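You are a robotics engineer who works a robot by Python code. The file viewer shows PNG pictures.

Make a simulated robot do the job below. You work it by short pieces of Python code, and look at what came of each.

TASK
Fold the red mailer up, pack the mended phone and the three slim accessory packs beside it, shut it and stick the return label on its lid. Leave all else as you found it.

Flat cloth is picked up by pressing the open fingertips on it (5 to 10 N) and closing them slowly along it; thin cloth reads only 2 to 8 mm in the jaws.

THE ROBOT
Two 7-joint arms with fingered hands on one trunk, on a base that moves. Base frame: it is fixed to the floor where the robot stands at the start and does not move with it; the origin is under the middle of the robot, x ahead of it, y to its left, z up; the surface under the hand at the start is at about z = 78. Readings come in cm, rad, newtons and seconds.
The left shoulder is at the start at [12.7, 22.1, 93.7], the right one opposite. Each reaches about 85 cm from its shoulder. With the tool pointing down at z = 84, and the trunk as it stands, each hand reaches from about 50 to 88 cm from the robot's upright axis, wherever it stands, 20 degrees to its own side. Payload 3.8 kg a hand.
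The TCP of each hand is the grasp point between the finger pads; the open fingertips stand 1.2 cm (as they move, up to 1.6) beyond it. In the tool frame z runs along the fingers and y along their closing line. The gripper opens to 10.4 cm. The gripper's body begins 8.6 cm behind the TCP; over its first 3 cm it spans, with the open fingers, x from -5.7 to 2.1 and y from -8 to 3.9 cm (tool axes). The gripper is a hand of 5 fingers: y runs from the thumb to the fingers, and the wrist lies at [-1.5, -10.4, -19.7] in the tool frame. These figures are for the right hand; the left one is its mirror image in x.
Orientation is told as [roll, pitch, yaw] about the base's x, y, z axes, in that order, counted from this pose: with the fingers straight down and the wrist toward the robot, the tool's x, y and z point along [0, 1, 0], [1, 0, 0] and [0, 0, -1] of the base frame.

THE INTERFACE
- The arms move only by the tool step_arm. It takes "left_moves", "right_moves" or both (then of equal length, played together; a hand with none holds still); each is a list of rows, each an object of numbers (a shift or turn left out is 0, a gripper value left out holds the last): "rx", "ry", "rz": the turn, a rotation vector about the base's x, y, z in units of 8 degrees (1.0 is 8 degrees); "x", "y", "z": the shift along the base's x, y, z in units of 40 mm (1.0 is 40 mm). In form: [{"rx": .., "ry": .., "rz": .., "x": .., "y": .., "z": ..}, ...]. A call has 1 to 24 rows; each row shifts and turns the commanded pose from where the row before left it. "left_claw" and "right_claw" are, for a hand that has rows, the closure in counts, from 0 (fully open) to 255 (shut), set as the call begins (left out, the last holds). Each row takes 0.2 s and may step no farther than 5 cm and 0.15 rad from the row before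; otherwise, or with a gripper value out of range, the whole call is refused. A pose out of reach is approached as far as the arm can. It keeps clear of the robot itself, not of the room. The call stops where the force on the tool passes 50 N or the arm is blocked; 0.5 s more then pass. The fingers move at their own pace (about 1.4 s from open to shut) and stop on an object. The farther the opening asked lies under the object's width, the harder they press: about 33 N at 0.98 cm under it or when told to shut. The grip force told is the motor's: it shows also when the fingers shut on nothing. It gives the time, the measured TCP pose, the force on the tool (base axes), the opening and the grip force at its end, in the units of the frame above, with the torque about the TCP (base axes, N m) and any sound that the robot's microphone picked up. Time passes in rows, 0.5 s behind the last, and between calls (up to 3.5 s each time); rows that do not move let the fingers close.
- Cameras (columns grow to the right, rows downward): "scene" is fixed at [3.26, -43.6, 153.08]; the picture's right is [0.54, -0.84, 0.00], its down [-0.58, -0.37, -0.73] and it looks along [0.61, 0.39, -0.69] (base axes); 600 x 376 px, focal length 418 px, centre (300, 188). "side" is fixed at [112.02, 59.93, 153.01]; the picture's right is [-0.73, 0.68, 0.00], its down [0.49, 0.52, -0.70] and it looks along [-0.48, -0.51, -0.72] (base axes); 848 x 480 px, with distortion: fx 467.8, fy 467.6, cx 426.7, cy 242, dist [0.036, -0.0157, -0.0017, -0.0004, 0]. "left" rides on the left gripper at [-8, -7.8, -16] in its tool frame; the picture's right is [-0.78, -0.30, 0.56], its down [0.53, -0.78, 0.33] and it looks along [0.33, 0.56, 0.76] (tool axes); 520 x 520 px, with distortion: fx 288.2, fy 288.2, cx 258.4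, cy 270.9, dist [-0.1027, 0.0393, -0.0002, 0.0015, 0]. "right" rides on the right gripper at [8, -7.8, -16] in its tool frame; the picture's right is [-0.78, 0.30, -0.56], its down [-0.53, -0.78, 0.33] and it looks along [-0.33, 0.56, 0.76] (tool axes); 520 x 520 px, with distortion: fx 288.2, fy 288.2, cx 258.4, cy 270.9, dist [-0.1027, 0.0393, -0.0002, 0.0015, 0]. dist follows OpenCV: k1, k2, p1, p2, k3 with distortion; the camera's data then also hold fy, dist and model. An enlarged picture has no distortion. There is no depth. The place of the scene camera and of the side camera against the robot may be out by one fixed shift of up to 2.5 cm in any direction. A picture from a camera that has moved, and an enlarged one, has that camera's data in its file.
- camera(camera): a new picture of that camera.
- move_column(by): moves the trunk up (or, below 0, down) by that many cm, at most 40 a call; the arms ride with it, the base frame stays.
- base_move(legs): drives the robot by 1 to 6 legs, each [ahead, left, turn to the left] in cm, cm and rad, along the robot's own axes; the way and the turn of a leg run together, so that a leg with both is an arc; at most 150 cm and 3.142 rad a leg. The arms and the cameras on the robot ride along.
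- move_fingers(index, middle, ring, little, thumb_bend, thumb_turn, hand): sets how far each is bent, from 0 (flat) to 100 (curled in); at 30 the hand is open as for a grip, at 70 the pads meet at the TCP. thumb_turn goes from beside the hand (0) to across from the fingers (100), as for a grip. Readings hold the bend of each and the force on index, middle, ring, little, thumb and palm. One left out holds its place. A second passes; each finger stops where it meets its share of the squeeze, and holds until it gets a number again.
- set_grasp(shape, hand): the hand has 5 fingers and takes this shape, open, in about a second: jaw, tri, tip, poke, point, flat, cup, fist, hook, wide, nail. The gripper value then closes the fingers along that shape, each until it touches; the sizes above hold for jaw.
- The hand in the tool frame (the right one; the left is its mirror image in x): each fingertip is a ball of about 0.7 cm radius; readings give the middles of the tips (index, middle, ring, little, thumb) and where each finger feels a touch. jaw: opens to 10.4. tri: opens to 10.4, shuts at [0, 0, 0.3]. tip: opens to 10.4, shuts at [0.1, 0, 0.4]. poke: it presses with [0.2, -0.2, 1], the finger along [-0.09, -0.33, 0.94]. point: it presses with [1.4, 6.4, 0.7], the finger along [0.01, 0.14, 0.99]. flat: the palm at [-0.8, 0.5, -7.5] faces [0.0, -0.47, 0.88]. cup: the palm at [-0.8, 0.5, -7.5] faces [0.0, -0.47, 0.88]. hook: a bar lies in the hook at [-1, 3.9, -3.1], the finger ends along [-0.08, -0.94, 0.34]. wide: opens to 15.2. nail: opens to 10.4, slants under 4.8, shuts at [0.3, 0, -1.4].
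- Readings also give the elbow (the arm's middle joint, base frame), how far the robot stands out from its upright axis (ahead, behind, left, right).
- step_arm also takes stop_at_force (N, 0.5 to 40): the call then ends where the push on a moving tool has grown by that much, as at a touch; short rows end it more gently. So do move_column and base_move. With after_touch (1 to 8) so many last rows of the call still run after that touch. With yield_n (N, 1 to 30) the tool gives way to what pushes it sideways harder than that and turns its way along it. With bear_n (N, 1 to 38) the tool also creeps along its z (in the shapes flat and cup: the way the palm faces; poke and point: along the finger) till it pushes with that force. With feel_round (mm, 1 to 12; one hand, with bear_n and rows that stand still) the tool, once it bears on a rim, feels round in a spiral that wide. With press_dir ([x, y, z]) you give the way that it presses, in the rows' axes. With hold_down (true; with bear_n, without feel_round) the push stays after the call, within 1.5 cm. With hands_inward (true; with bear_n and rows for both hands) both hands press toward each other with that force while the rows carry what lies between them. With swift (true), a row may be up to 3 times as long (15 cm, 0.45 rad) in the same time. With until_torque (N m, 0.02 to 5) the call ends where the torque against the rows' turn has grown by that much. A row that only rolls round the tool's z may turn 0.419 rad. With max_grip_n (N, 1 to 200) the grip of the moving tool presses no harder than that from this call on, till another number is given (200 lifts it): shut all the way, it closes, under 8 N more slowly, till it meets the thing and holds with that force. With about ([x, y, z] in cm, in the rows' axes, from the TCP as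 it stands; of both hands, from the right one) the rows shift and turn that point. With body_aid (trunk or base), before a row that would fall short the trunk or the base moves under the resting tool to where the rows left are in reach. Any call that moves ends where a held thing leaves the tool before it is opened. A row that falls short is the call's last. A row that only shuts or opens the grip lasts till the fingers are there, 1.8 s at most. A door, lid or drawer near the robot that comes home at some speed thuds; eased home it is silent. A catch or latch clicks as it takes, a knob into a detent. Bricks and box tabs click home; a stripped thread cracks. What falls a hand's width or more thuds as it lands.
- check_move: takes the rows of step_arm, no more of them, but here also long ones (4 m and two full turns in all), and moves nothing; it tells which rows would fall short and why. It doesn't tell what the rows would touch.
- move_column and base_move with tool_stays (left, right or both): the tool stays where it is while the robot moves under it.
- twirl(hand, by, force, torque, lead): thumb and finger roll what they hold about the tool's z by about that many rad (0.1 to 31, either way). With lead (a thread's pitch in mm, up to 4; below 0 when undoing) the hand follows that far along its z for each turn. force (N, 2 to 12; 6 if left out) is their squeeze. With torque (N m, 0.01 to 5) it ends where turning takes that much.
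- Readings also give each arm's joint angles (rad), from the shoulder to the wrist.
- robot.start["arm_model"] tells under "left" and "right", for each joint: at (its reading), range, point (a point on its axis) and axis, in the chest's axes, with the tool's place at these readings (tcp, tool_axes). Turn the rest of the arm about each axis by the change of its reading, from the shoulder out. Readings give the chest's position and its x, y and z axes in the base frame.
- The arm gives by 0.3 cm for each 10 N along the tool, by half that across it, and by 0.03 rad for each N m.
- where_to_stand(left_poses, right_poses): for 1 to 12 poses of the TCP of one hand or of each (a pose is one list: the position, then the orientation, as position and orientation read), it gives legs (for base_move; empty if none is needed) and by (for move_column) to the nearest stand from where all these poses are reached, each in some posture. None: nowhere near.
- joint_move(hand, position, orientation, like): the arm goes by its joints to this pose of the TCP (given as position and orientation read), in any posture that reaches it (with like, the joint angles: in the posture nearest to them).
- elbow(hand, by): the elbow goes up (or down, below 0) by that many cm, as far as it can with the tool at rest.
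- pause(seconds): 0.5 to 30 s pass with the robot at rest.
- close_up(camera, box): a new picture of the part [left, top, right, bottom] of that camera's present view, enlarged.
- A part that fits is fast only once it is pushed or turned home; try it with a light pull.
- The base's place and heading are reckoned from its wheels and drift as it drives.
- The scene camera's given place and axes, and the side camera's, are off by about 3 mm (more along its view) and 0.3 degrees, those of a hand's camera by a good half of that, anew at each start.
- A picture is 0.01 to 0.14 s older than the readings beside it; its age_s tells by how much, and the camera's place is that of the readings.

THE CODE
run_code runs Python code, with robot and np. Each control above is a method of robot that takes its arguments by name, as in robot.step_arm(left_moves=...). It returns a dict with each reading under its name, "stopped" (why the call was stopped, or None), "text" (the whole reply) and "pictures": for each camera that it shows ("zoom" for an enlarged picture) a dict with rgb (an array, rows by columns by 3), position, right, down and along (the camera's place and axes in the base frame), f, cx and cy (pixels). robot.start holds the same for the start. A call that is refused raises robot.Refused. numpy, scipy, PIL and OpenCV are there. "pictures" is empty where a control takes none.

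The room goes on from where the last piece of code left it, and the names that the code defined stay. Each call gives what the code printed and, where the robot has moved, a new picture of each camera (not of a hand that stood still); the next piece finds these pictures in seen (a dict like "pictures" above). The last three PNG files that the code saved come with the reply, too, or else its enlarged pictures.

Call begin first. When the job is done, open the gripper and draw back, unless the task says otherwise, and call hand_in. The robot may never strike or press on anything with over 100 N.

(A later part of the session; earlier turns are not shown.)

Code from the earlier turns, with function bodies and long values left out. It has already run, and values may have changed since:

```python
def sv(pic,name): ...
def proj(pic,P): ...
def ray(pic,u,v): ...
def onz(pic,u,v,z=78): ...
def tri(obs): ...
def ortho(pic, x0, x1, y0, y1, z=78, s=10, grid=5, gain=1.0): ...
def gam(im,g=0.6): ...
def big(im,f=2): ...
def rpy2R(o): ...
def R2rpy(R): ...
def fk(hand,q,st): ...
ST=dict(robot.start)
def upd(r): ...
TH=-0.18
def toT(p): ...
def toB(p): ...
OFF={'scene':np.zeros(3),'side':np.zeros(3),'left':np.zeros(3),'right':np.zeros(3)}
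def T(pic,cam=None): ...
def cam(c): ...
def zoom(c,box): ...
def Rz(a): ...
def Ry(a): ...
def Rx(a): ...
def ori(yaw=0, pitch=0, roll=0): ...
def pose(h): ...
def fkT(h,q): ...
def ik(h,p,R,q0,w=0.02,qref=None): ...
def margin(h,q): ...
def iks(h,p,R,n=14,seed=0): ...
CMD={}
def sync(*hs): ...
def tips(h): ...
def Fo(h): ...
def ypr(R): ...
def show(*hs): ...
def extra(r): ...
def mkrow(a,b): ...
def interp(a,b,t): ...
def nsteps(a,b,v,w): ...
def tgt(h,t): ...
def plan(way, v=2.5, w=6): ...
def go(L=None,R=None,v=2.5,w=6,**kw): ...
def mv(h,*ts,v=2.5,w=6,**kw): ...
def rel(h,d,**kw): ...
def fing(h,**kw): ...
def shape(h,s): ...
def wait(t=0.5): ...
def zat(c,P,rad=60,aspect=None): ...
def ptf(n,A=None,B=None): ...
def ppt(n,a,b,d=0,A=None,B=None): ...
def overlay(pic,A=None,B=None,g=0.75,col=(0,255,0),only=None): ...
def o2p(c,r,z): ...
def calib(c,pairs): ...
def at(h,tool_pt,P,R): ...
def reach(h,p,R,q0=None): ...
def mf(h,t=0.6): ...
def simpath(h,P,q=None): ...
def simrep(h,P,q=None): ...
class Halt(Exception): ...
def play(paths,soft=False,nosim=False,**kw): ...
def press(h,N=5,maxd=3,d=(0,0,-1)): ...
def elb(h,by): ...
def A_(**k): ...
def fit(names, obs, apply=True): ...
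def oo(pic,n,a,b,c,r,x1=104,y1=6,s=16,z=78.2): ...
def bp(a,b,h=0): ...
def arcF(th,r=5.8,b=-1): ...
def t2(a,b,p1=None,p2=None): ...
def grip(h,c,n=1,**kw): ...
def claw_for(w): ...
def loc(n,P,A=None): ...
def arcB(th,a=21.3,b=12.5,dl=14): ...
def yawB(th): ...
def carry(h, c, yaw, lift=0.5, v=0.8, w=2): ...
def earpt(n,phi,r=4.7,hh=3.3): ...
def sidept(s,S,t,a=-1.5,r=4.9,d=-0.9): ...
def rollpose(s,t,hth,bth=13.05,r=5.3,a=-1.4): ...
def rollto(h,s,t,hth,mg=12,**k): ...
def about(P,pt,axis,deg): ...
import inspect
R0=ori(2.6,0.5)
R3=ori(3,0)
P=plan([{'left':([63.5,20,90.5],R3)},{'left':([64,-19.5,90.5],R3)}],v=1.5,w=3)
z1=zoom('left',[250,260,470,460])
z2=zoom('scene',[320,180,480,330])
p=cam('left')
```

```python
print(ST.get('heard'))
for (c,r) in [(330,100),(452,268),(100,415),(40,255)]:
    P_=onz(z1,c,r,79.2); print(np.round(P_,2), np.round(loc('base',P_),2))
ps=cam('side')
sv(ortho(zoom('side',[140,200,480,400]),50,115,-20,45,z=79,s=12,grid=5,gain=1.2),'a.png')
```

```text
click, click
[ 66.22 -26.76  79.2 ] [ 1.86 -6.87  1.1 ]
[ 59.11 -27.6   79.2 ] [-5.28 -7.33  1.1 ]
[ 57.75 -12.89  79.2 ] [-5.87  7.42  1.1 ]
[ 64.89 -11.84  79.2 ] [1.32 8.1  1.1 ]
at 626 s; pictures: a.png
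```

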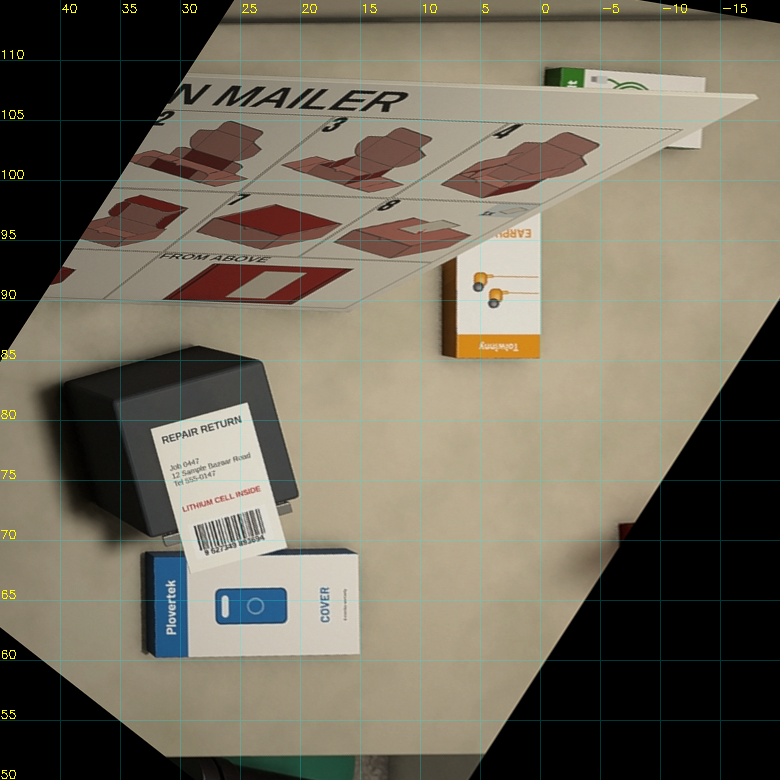

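```python
sync('left')
grip('left',claw_for(3.0),max_grip_n=200)
R0=ori(0,0)
mv('left',([63,-15,93],R0),([62.5,23,90],R0),([63.3,23.2,82],R0),v=2.5)
show('left'); print(tips('left'))
sv(zoom('side',[310,200,500,380])['rgb'],'a.png')
```

```text
L p [63.22 22.99 81.8 ] ypr [0.2 0.1 0.1] F [ 0.7 -0.1  0. ] w 2.96 ff [0.0, 0.1, 0.0, 0.1, 0.1, 0.0] elb [ 26.  44. 104.] q [-0.27  1.11  0.05  2.17  0.55 -1.07  0.84]
[[65.49 22.49 81.42]
 [65.27 24.22 81.38]
 [65.33 25.88 81.83]
 [65.38 27.3  83.  ]
 [60.95 22.89 81.46]]
at 632 s; pictures: scene, left, side, a.png
```

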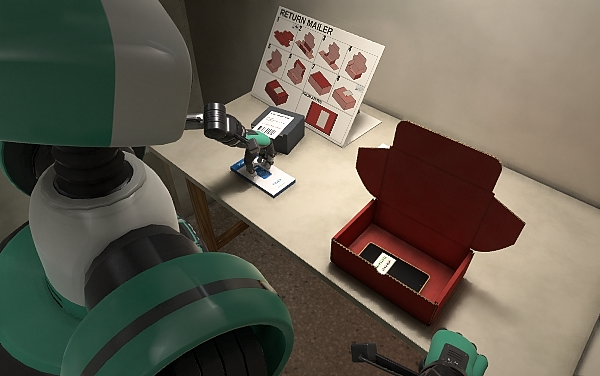

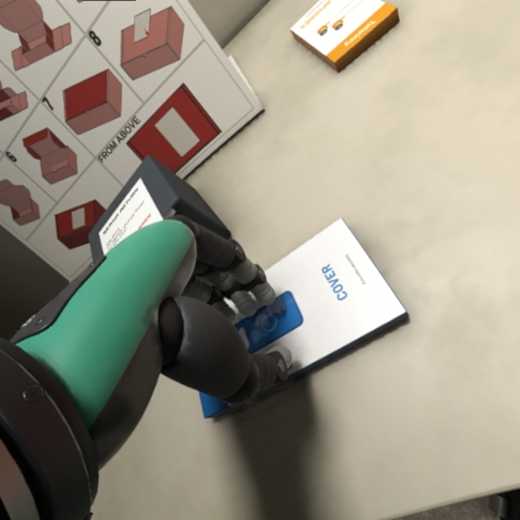

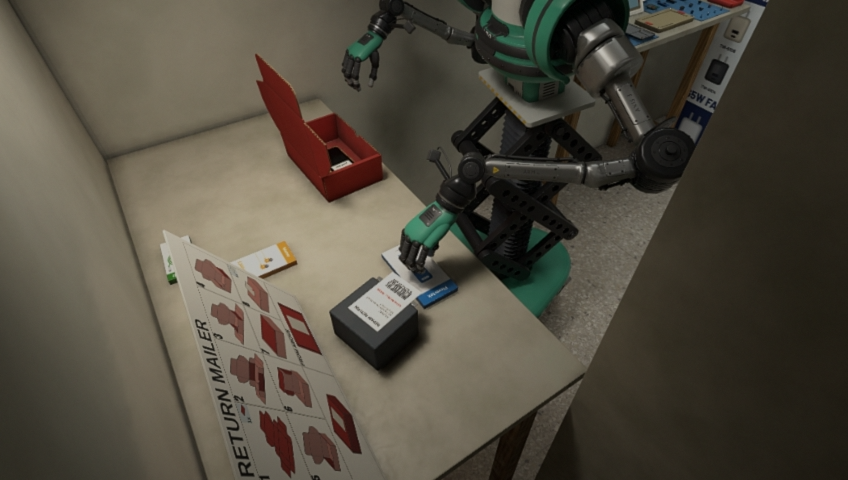

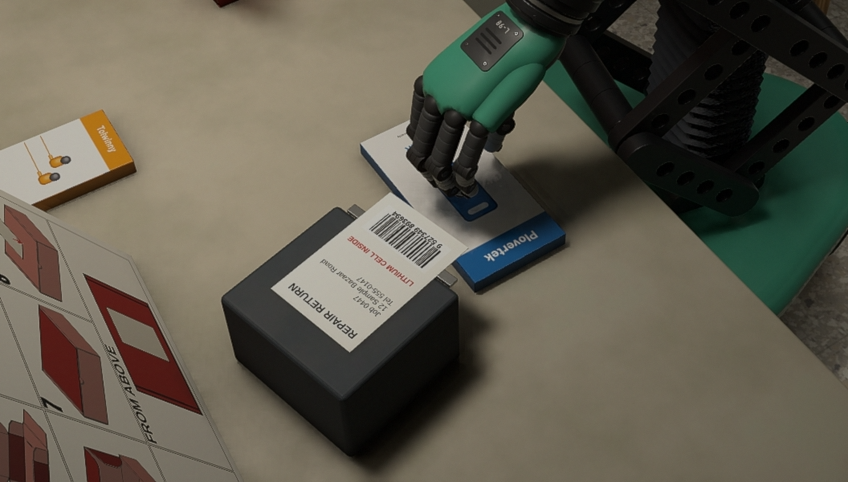

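```python
rel('left',[0.6,0,-0.8])
press('left',3,2.0); show('left'); print(tips('left'))
p,R=CMD['left'] if isinstance(CMD['left'],tuple) else (None,None)
print(CMD['left'][0], mf('left'))
```

```text
press left 2.4 first touch [64.1  23.02 80.57] now [63.84 23.16 80.5 ]
L p [63.84 23.16 80.5 ] ypr [0.1 0.1 0. ] F [1.  0.3 1.5] w 3.13 ff [1.1, 0.3, 0.0, 0.0, 1.1, 0.0] elb [ 27.  43. 103.] q [-0.21  1.08 -0.01  2.13  0.52 -1.05  0.83]
[[66.19 22.62 80.1 ]
 [65.9  24.39 80.08]
 [65.96 26.05 80.52]
 [66.02 27.47 81.7 ]
 [61.58 23.07 80.16]]
[64.1  23.02 80.49] [0.12 0.23 3.24]
at 636 s; pictures: scene, left, side
```

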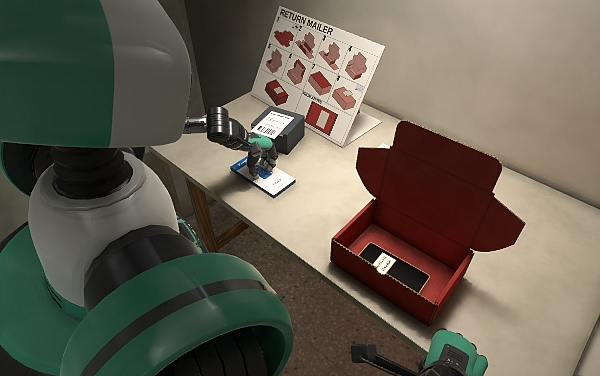

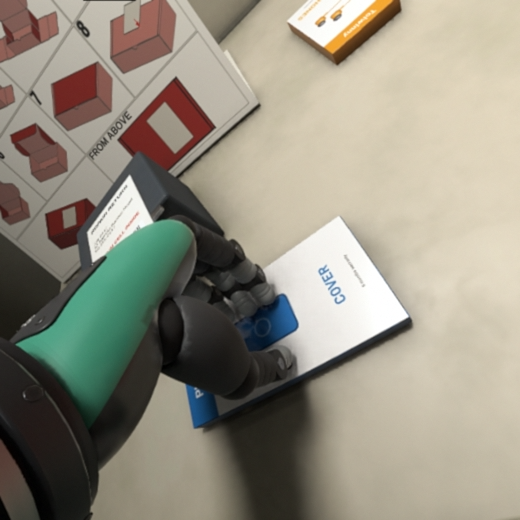

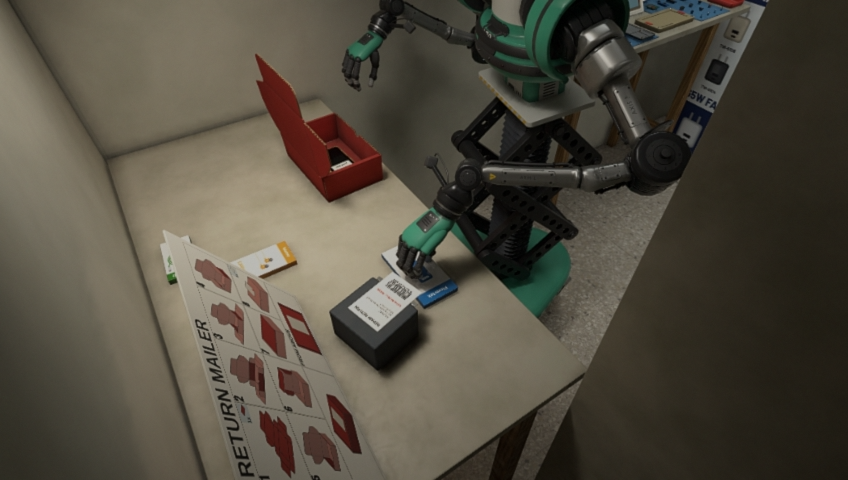

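```python
rel('left',[-2.0,-9,0],v=0.8,bear_n=3); show('left')
sync('left')
rel('left',[0,0,3])
grip('left',claw_for(10.0),n=3)
show('left')
pl=cam('left')
sv(ortho(pl,50,76,0,30,z=79.45,s=25,grid=2),'a.png')
```

```text
L p [61.75 14.05 80.51] ypr [0.2 0.1 0.1] F [0.  0.  1.9] w 3.07 ff [0.0, 1.7, 0.1, 0.0, 0.0, 0.1] elb [29. 39. 98.] q [ 0.03  0.88 -0.3   2.22  0.29 -1.29  0.92]
L p [61.94 13.99 83.29] ypr [ 0.2  0.1 -0. ] F [-0.5 -0.4  0.4] w 9.76 ff [0.1, 0.0, 0.0, 0.1, 0.1, 0.0] elb [29. 40. 98.] q [ 0.06  0.9  -0.27  2.27  0.35 -1.36  0.9 ]
at 641 s; pictures: scene, left, side, a.png
```

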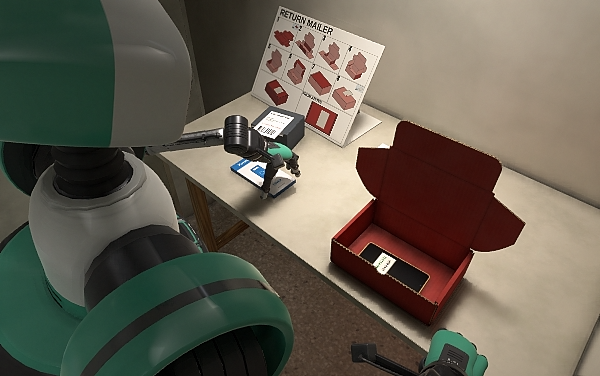

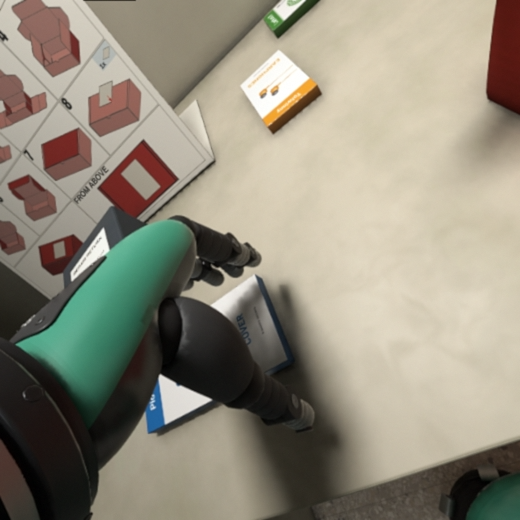

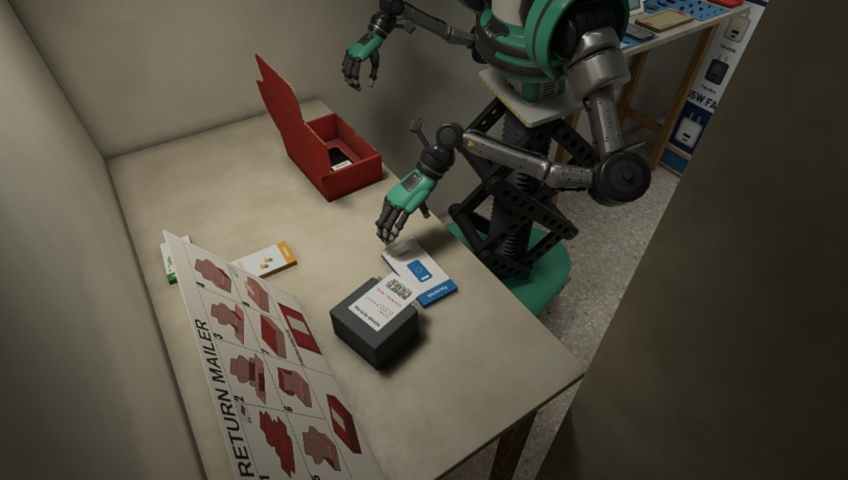

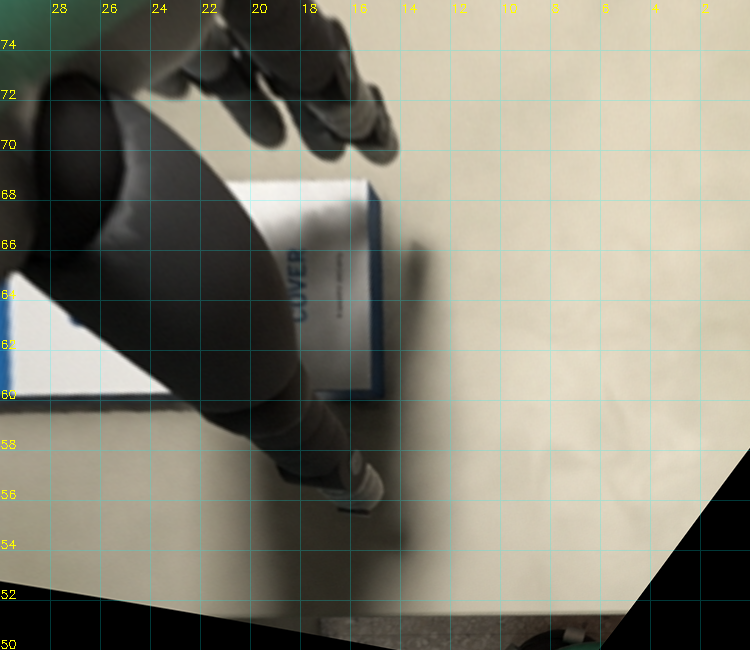

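```python
mv('left',([64.55,18.2,82],R0),([64.55,18.2,79.9],R0),v=1.5)
press('left',2,1.2); rel('left',[0,0,0.12])
grip('left',255,n=6,max_grip_n=8); show('left')
rel('left',[-2.0,-8.5,0],v=0.8); show('left')
grip('left',claw_for(10.0),n=4); show('left')
pl=cam('left')
sv(ortho(pl,50,76,0,30,z=79.45,s=25,grid=2),'a.png')
```

```text
press left 1.1 first touch [64.65 18.03 79.25] now [64.65 18.03 79.25]
L p [64.67 18.13 79.43] ypr [-0.2 -0.1 -0.1] F [-0.4 -0.5 -0.1] w 8.73 ff [0.4, 4.2, 1.0, 0.0, 5.7, 0.0] elb [29. 40. 99.] q [-0.    0.93 -0.21  2.1   0.4  -1.17  0.82]
L p [62.59  9.61 79.39] ypr [-0.2 -0.1 -0.1] F [ 0.8  0.  -0.1] w 8.78 ff [0.3, 4.1, 0.9, 0.0, 5.2, 0.0] elb [30. 35. 95.] q [ 0.14  0.72 -0.43  2.15  0.19 -1.36  0.89]
L p [62.61  9.63 79.41] ypr [-0.2 -0.1 -0.1] F [-0.4  0.8 -0.1] w 9.79 ff [0.0, 0.0, 0.0, 0.0, 0.0, 0.1] elb [30. 35. 95.] q [ 0.14  0.73 -0.42  2.15  0.19 -1.36  0.89]
at 652 s; pictures: scene, left, side, a.png
```

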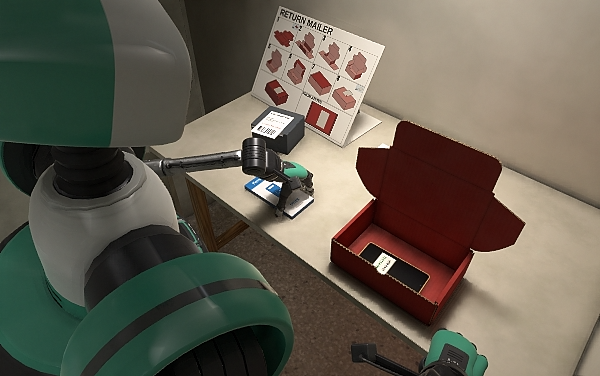

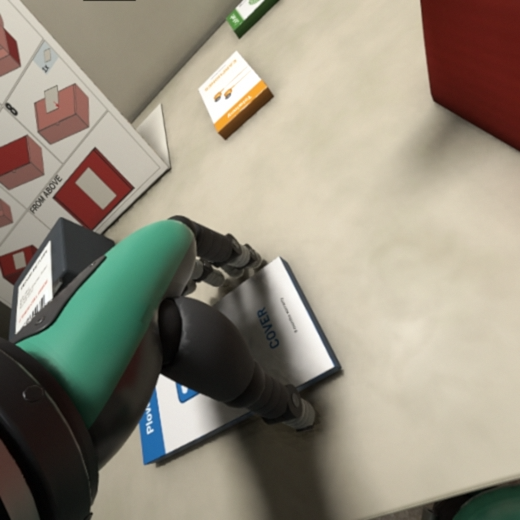

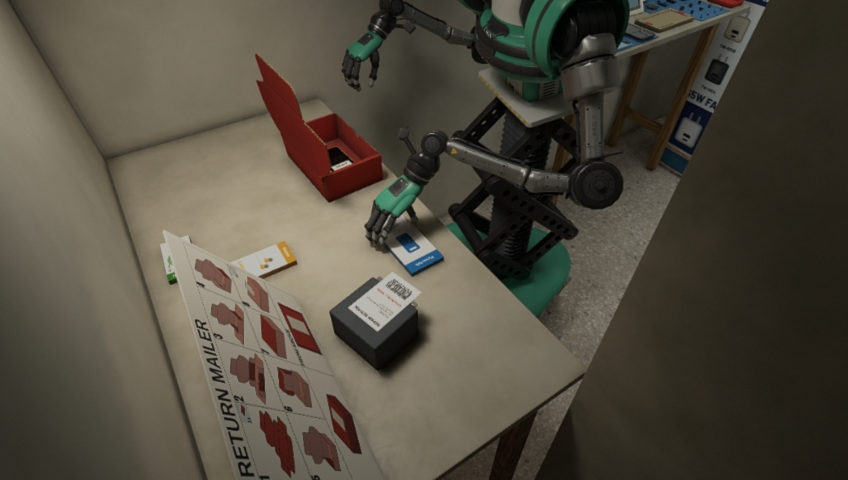

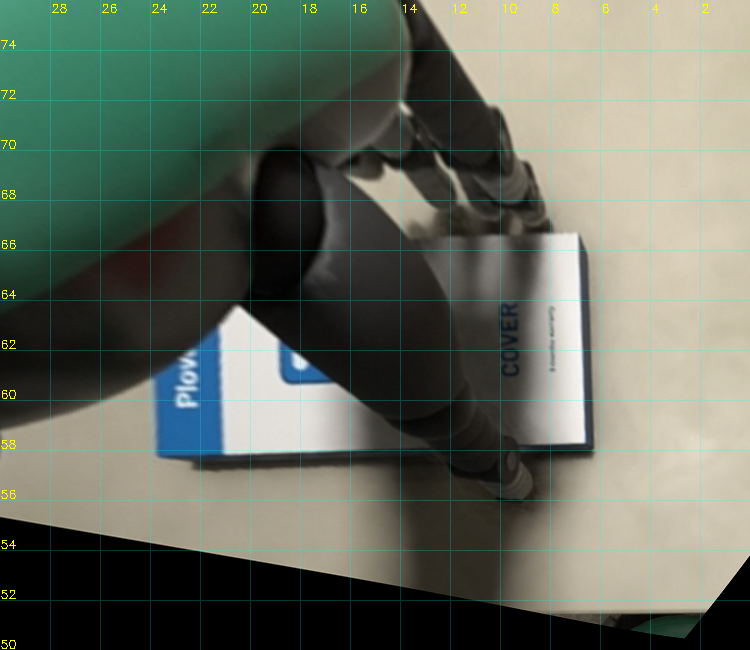

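```python
Rb=ori(1.7,0)
sync('left')
mv('left',([62.55,9.7,81.8],Rb),([62.3,14.8,81.8],Rb),([62.3,14.8,79.7],Rb),v=1.2)
press('left',2,1.0); rel('left',[0,0,0.03])
grip('left',255,n=6,max_grip_n=10); show('left'); print(tips('left')); print(ST['left_touch'])
za=zoom('left',[150,250,400,500])
rel('left',[0,0,1.2],v=0.5); show('left')
zb=zoom('left',[150,250,400,500])
wait(4); show('left'); print(mf('left')); print(ST['left_touch'])
zc=zoom('left',[150,250,400,500])
sv(np.hstack([za['rgb'],zb['rgb'],zc['rgb']]),'a.png')
```

```text
press left 1.6 first touch [62.34 14.83 79.17] now [62.54 14.85 79.23]
L p [62.53 14.85 79.26] ypr [1.5 0.1 0.1] F [-0.2 -0.2  1.6] w 8.81 ff [1.4, 5.3, 1.9, 0.0, 7.2, 0.2] elb [28. 39. 97.] q [ 0.    0.84 -0.28  2.18  0.27 -1.26  0.89]
[[67.51 14.58 78.68]
 [67.   16.27 78.89]
 [66.84 18.   79.3 ]
 [66.69 19.43 80.62]
 [57.74 14.35 78.8 ]]
[[-0.59, 4.26, 0.33], [0.98, 4.13, 0.52], [2.62, 4.01, 0.01], None, [-0.09, -4.29, 0.1]]
L p [62.35 14.7  80.44] ypr [ 1.5 -0.1 -0.1] F [-0.2 -0.  -0.7] w 8.81 ff [0.6, 4.7, 1.8, 0.1, 7.4, 0.0] elb [28. 39. 97.] q [ 0.01  0.85 -0.26  2.2   0.29 -1.3   0.89]
L p [62.32 14.71 80.42] ypr [ 1.5 -0.1  0.1] F [ 0.1  0.7 -0.7] w 8.78 ff [0.8, 4.4, 1.6, 0.0, 7.0, 0.1] elb [28. 39. 97.] q [ 0.01  0.85 -0.26  2.2   0.29 -1.3   0.89]
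[-0.14 -0.23 -0.34]
[[-0.6, 3.99, -0.18], [1.17, 4.02, 0.43], [2.69, 4.0, 0.09], None, [0.01, -4.25, 0.09]]
at 665 s; pictures: scene, left, side, a.png
```

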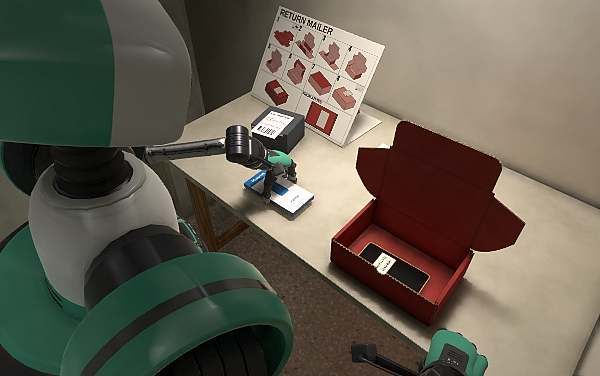

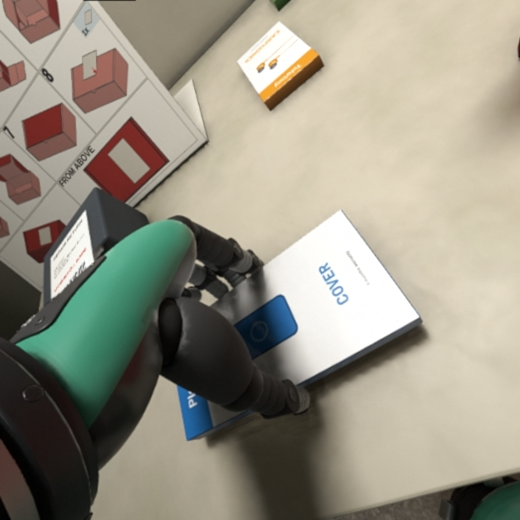

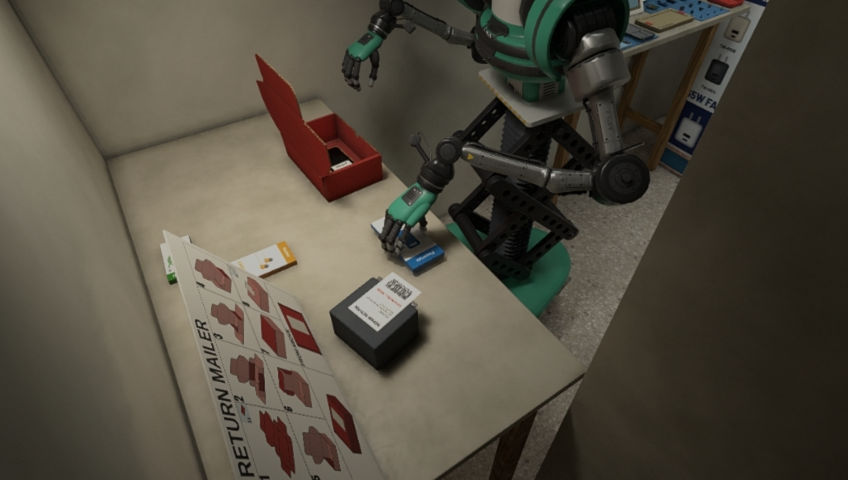

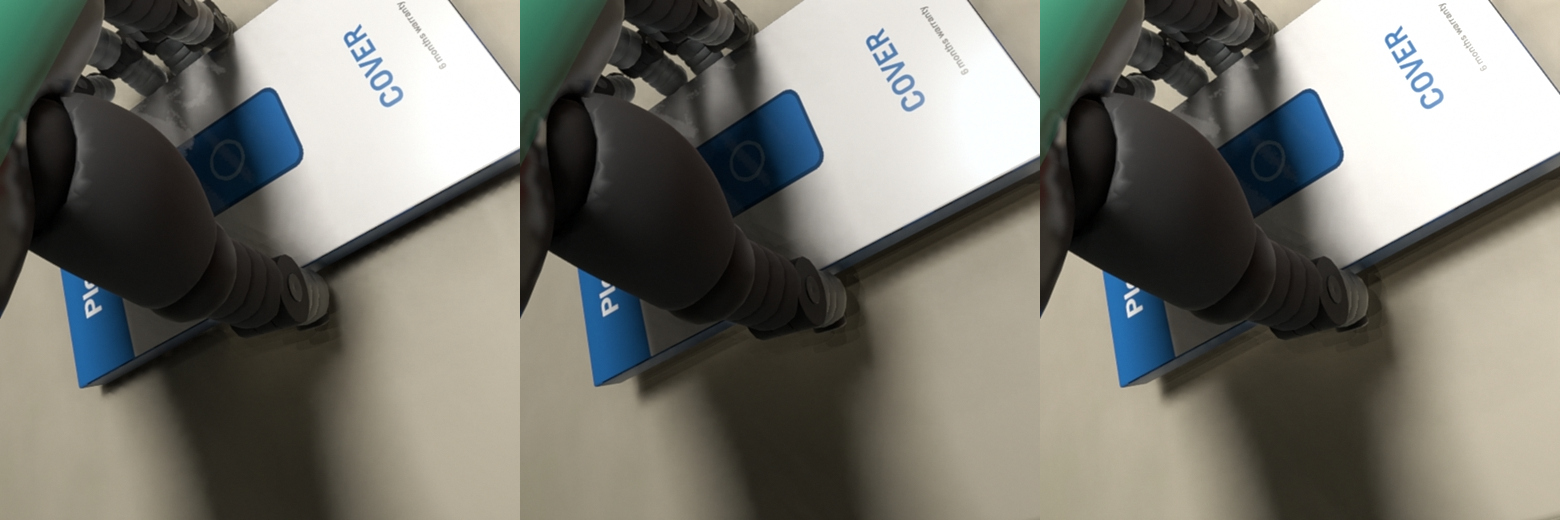

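```python
R3=ori(2.9,0)
T=bp(-0.3,-0.45,0); print(T)
P=plan([{'left':([62.8,12,85],Rb)},{'left':([63.5,7,88.6],Rb)},{'left':([T[0],T[1]+3,88.6],R3)}],v=1.2,w=3)
simrep('left',P['left'])
play(P); show('left')
mv('left',([T[0],T[1],88.6],R3),v=0.6); show('left')
pl=cam('left'); sv(overlay(pl),'a.png'); sv(zoom('scene',[320,150,500,330])['rgb'],'b.png')
```

```text
[ 63.72 -20.47  78.1 ]
sim left err 0.03 elb v 11.4 38.1 z 93.4 end [42. 11. 96.] wr zmin 100.9 marg [1.19 0.39 1.68 0.25 2.59 0.18 1.89] q [ 0.79 -0.01 -0.89  1.64 -0.09 -1.81  1.11]
L p [ 63.52 -17.63  88.63] ypr [ 3.1 -0.1 -0.1] F [ 0.3 -0.7 -0.5] w 8.64 ff [0.2, 5.0, 1.5, 0.1, 6.7, 0.0] elb [43. 12. 96.] q [ 0.82  0.03 -0.93  1.64 -0.01 -1.79  1.12]
L p [ 63.66 -20.66  88.59] ypr [ 3.1  0.1 -0.1] F [-0.3 -0.6 -0.4] w 8.64 ff [0.2, 5.0, 1.5, 0.1, 6.6, 0.0] elb [44. 10. 98.] q [ 0.9  -0.03 -0.98  1.53  0.03 -1.77  1.18]
Traceback (most recent call last):
  File "code87", line 7, in <module>
    pl=cam('left'); sv(overlay(pl),'a.png'); sv(zoom('scene',[320,150,500,330])['rgb'],'b.png')
  File "code7", line 12, in cam
    def cam(c): return T(robot.camera(camera=c)['pictures'][c],c)
                       ~^^^^^^^^^^^^^^^^^^^^^^^^^^^^^^^^^^^^^^^^^
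TypeError: 'numpy.ndarray' object is not callable
at 673 s; pictures: scene, left, side
```

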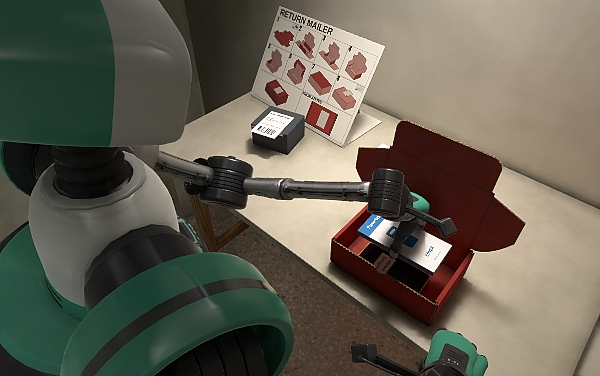

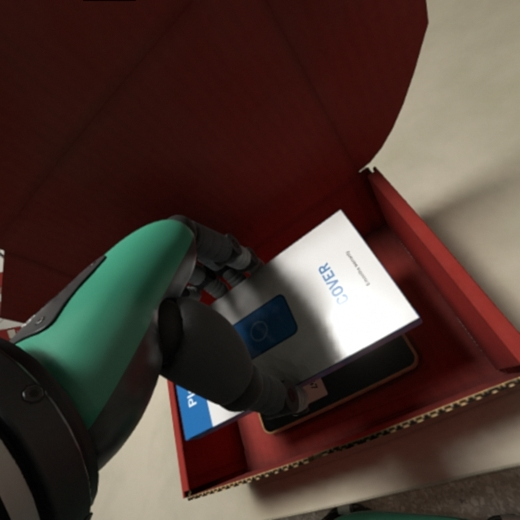

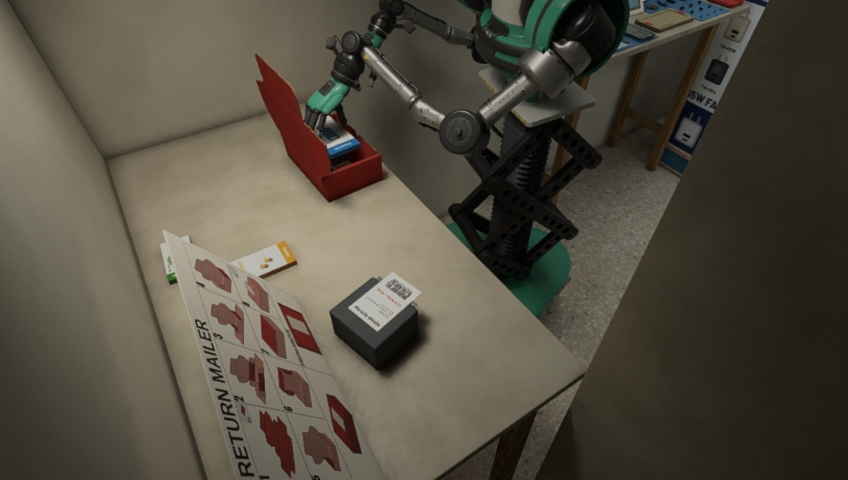

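```python
tgt=T.copy()
mv('left',([tgt[0]+0.1,tgt[1]+0.1,81.4],R3),v=0.7,soft=True,stop_at_force=4); show('left')
press('left',2.0,1.6); show('left')
import types,dis
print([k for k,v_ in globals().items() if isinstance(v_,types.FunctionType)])
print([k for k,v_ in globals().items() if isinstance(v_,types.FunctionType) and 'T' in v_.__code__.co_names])
print({k:(v_ if k!='rgb' else v_.shape) for k,v_ in pl.items()})
print({k:(v_ if k!='rgb' else v_.shape) for k,v_ in ps.items()})
print({k:(v_ if k!='rgb' else v_.shape) for k,v_ in seen['side'].items()})
print(OFF,TH)
```

```text
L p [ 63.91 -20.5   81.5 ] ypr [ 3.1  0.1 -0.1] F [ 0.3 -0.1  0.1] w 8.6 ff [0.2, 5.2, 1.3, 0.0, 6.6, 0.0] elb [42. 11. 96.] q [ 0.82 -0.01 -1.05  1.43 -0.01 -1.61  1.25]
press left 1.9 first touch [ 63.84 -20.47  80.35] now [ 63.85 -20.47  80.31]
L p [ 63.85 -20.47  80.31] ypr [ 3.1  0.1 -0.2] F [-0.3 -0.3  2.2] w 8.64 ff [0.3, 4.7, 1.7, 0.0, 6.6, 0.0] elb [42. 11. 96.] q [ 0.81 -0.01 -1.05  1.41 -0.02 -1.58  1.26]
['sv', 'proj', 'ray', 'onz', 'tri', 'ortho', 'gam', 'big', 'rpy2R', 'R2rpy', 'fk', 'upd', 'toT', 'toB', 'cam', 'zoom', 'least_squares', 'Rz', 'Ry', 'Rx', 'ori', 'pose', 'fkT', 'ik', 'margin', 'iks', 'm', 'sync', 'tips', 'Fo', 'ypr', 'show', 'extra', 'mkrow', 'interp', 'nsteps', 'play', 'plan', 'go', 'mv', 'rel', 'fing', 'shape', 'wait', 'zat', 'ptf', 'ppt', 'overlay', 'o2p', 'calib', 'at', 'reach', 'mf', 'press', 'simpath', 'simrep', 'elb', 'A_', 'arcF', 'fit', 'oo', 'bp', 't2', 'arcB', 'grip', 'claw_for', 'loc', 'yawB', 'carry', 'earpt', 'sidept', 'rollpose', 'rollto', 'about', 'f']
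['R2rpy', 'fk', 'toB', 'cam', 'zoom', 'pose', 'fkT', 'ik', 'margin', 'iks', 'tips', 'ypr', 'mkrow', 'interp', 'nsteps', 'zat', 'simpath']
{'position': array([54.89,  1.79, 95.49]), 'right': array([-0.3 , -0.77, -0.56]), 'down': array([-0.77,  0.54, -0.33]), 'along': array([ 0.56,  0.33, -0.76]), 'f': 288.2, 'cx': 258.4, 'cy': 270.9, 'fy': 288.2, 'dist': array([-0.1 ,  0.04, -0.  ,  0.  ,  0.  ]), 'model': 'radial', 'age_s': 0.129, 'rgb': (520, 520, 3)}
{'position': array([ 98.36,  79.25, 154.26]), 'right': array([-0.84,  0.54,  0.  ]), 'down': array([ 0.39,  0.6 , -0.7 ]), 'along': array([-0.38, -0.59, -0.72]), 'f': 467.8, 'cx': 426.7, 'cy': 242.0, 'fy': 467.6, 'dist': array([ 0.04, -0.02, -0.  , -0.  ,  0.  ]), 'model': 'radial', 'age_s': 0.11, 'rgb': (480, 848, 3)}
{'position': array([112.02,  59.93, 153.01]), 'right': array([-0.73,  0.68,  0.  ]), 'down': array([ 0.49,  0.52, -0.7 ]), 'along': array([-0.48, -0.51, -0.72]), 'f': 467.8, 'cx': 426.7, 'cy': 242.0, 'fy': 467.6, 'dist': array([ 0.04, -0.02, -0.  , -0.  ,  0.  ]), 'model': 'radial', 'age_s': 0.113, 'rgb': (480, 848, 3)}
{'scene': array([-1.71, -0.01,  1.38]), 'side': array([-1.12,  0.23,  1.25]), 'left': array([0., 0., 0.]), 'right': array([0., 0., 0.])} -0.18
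at 680 s; pictures: scene, left, side
```

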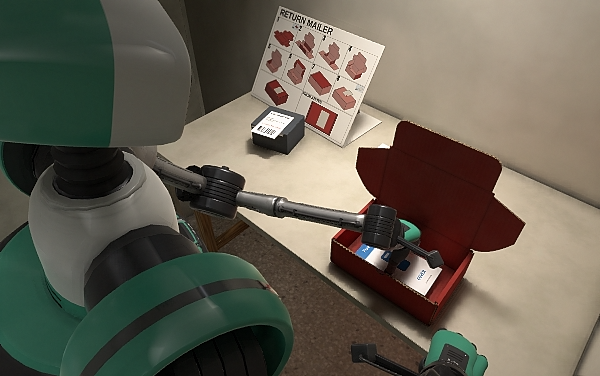

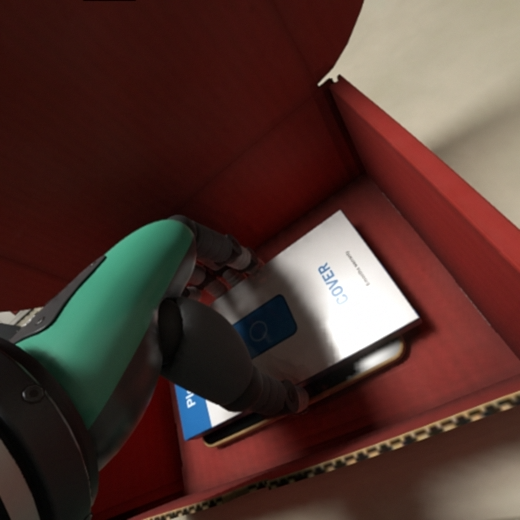

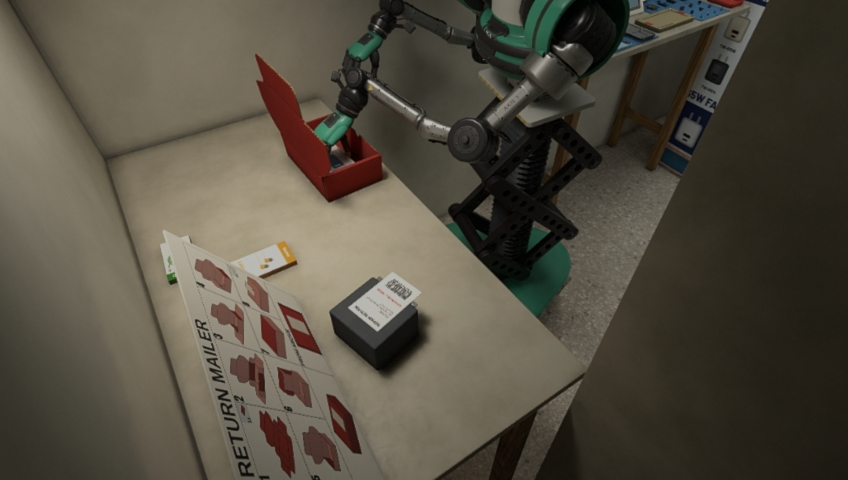

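```python
def T(pic,c):
    q=dict(pic)
    q['position']=toT(np.array(pic['position'],float))+OFF[c]
    for k in ('right','down','along'): q[k]=toT(np.array(pic[k],float))
    return q
print(cam('side')['position'])
rel('left',[0,0,0.1])
grip('left',claw_for(9.8),n=4); show('left')
rel('left',[0,0,11],v=1.5); sync('left'); show('left')
pl=cam('left'); sv(overlay(pl),'a.png'); sv(zoom('scene',[320,150,500,330])['rgb'],'b.png')
```

```text
[ 98.36  79.25 154.26]
L p [ 63.9  -20.48  80.36] ypr [ 3.1  0.1 -0.2] F [ 0.1 -0.5  0.2] w 9.75 ff [0.0, 0.0, 0.0, 0.0, 0.0, 0.0] elb [42. 11. 96.] q [ 0.81 -0.01 -1.05  1.41 -0.02 -1.58  1.26]
L p [ 63.83 -20.23  91.31] ypr [ 3.1  0.1 -0.2] F [-0.1 -0.8  0.7] w 9.6 ff [0.0, 0.1, 0.1, 0.0, 0.0, 0.1] elb [ 45.  11. 100.] q [ 0.97 -0.01 -1.    1.57  0.1  -1.82  1.21]
at 684 s; pictures: scene, left, side, a.png, b.png
```

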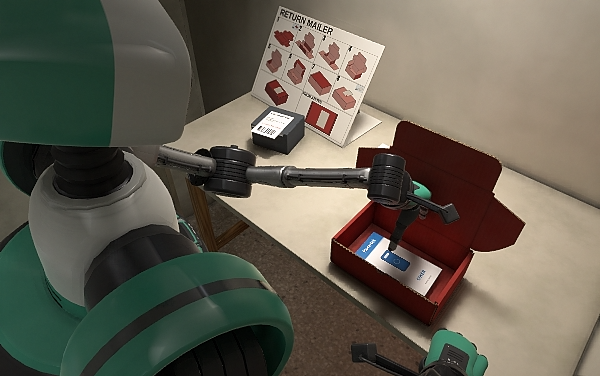

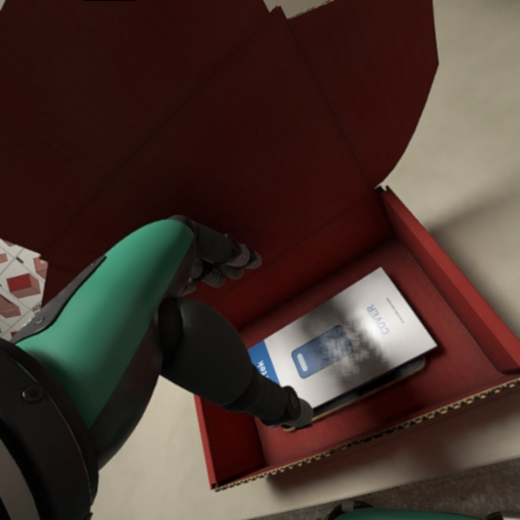

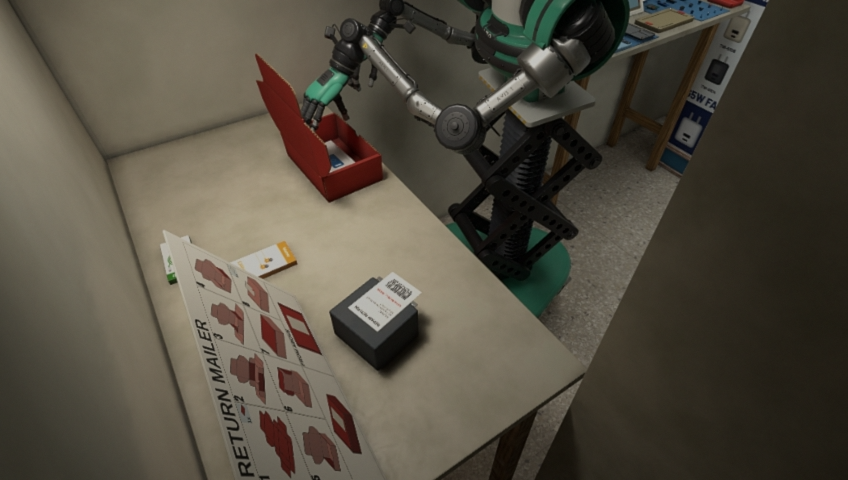

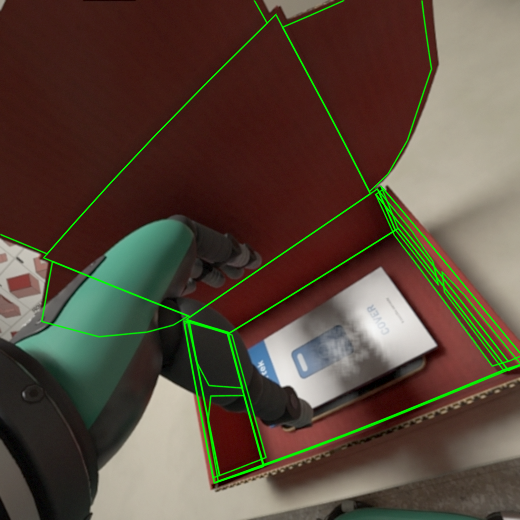

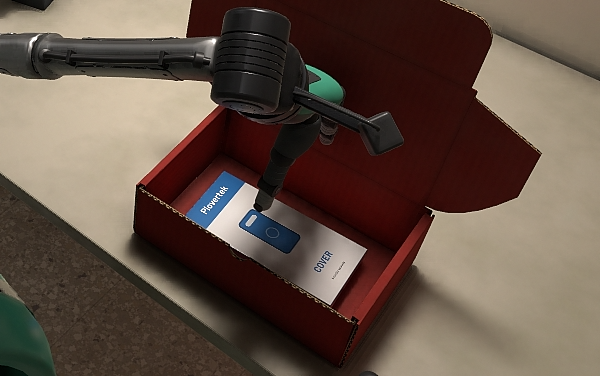

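```python
mv('left',([62,-12,93],R3),([62,12,92],ori(0,0)),v=3); show('left')
zs=zoom('side',[380,20,680,340]); sv(gam(zs['rgb'],0.6) if True else zs['rgb'],'a.png')
print(ST['stands out'],ST['robot x, y, heading'],ST['chest position'],ST['chest axes'],ST['trunk travel left (down, up)'])
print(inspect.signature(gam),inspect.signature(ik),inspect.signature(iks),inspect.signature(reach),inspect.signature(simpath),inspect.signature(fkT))
```

```text
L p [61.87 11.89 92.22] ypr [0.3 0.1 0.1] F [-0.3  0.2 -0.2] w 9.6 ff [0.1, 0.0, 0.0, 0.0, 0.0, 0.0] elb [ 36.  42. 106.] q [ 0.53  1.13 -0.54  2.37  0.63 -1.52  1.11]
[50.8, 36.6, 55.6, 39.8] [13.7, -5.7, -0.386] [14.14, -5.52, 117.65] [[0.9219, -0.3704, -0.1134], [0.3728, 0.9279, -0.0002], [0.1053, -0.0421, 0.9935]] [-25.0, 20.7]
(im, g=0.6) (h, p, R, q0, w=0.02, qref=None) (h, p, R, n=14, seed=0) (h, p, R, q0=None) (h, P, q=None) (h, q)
at 687 s; pictures: scene, left, side, a.png
```

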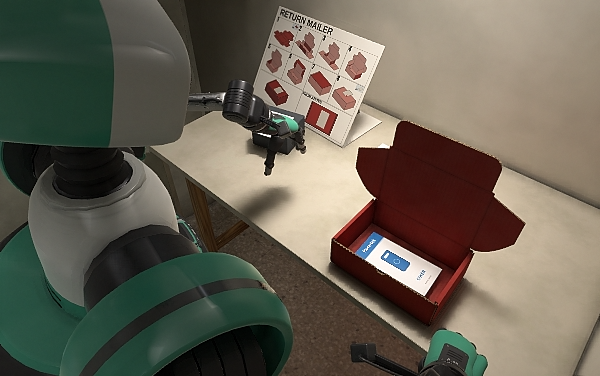

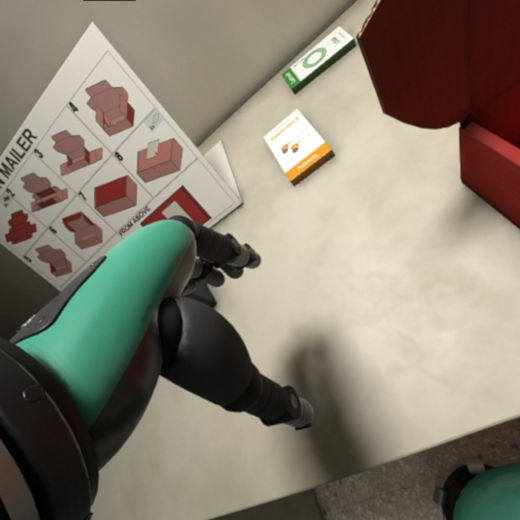

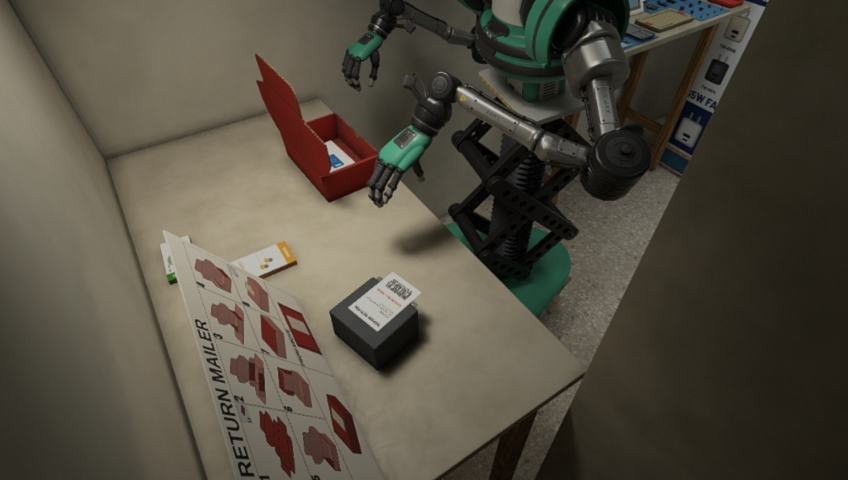

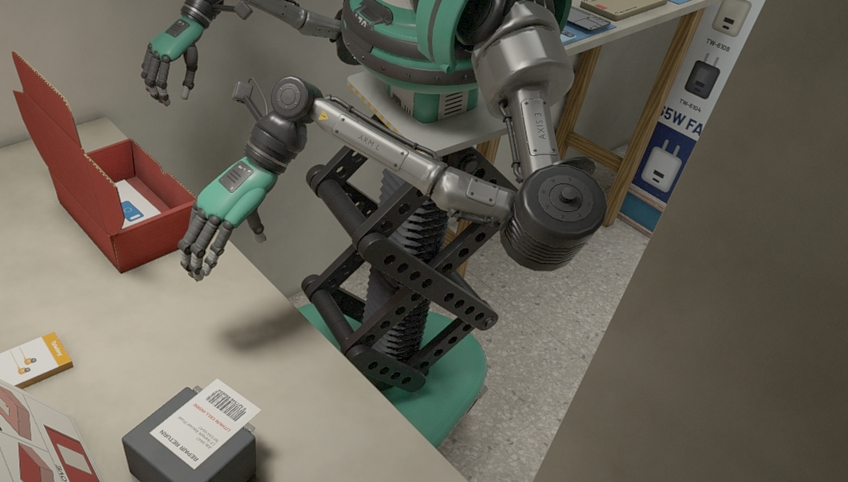

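```python
rb=toT(np.array([13.7,-5.7,0.])); hd=-0.386+0.18
def torob(Pw):
    d=Pw-rb; return np.array([np.cos(hd)*d[0]+np.sin(hd)*d[1],-np.sin(hd)*d[0]+np.cos(hd)*d[1],Pw[2]])
for nm,(a1,a2) in {'bar':((317,180),(375,247)),'bar2':((312,288),(362,355)),'plat':((350,78),(425,155))}.items():
    best=None
    for zz in np.arange(20,110,0.5):
        q1=torob(onz(zs,*a1,zz)); q2=torob(onz(zs,*a2,zz))
        e=abs(q1[1]+q2[1])
        if best is None or e<best[0]: best=(e,q1,q2)
    print(nm,best)
print(rb,np.degrees(hd))
# reach study (shift targets back by d instead of moving the base)
for d in (0,8,12,15):
  for (yaw,pt) in ((-15,25),(-25,25),(0,25)):
    Rr=ori(yaw,pt); tp=np.array([1.1,5.9,0.4])
    pp=np.array([109.7-d,-7.2,79.0])-Rr@tp
    print(d,yaw,pt,end=' '); reach('left',pp,Rr)
```

```text
bar (np.float64(0.016279893257683753), array([ 12.72, -11.6 ,  74.  ]), array([11.6 , 11.59, 74.  ]))
bar2 (np.float64(0.003920533914161695), array([ 12.5 , -11.44,  45.  ]), array([11.08, 11.43, 45.  ]))
plat (np.float64(0.1298647700893909), array([  5.9 , -14.17,  93.  ]), array([ 6.21, 14.04, 93.  ]))
[14.5  -3.16  0.  ] -11.802930579694959
0 -15 25 left err 9.58 q [ 1.21 -0.02 -0.7   0.19 -0.17 -0.16  0.88] marg 0.16 elb [ 49.05  10.06 105.8 ] wr [78.06  1.18 92.99]
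0 -25 25 left err 9.74 q [ 1.23  0.04 -0.96  0.19  1.25 -0.1  -0.36] marg 0.16 elb [ 49.43  11.36 105.82] wr [78.85  3.93 93.05]
0 0 25 left err 10.66 q [ 1.2  -0.1  -0.6   0.19 -0.67 -0.37  1.38] marg 0.16 elb [ 48.48   8.22 105.94] wr [76.84 -2.74 93.29]
8 -15 25 left err 2.7 q [ 1.17 -0.06 -0.69  0.19 -0.3  -0.18  0.99] marg 0.16 elb [ 48.34   9.22 104.86] wr [76.56 -0.61 91.02]
8 -25 25 left err 2.79 q [ 1.2   0.03 -1.09  0.19  1.41 -0.09 -0.38] marg 0.16 elb [ 48.86  10.87 104.88] wr [77.66  2.86 91.06]
8 0 25 left err 4.06 q [ 1.16 -0.14 -0.63  0.19 -0.71 -0.45  1.44] marg 0.16 elb [ 47.55   6.96 105.07] wr [74.86 -5.4  91.47]
12 -15 25 left err 0.0 q [ 1.07  0.07 -0.93  0.49 -0.16 -0.34  1.09] marg 0.45 elb [ 47.55  12.51 101.76] wr [74.99 -1.47 90.12]
12 -25 25 left err 0.0 q [ 1.11  0.15 -1.07  0.48  0.49 -0.17  0.52] marg 0.44 elb [ 48.32  14.56 102.43] wr [76.33  2.38 90.12]
12 0 25 left err 0.89 q [ 1.15 -0.16 -0.79  0.19 -0.62 -0.5   1.51] marg 0.16 elb [ 46.93   6.2  104.58] wr [73.56 -7.03 90.44]
15 -15 25 left err 0.0 q [ 0.94  0.2  -0.92  0.83 -0.17 -0.5   1.09] marg 0.6 elb [46.   16.8  98.77] wr [72.   -1.48 90.12]
15 -25 25 left err 0.0 q [ 0.95  0.27 -0.93  0.84  0.19 -0.33  0.7 ] marg 0.67 elb [46.31 18.89 99.15] wr [73.33  2.38 90.12]
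15 0 25 left err 0.0 q [ 1.05  0.04 -1.1   0.63 -0.3  -0.74  1.48] marg 0.44 elb [ 46.82  11.63 100.99] wr [71.29 -7.55 90.12]
at 687 s; pictures: none, as the robot has not moved
```

```python
grip('left',0,n=1,max_grip_n=200)
fing('left',index=42,middle=42,ring=42,little=42,thumb_turn=0,thumb_bend=10)
wait(0.8)
print(ST['left_fingertips'],ST['left_bend'])
pl=cam('left')
zo=zoom('left',[230,0,400,200]); sv(zo['rgb'],'a.png')
sv(ortho(zo,80,115,-20,15,z=80,s=20,grid=2.5),'b.png')
```

```text
[[-0.57, 4.43, 0.42], [1.1, 4.36, 0.46], [2.72, 4.43, 0.01], [4.3, 4.38, -1.23], [-9.44, -5.93, -5.14]] [42.0, 42.0, 42.0, 43.0, 7.0, 30.0]
at 694 s; pictures: scene, left, side, a.png, b.png
```

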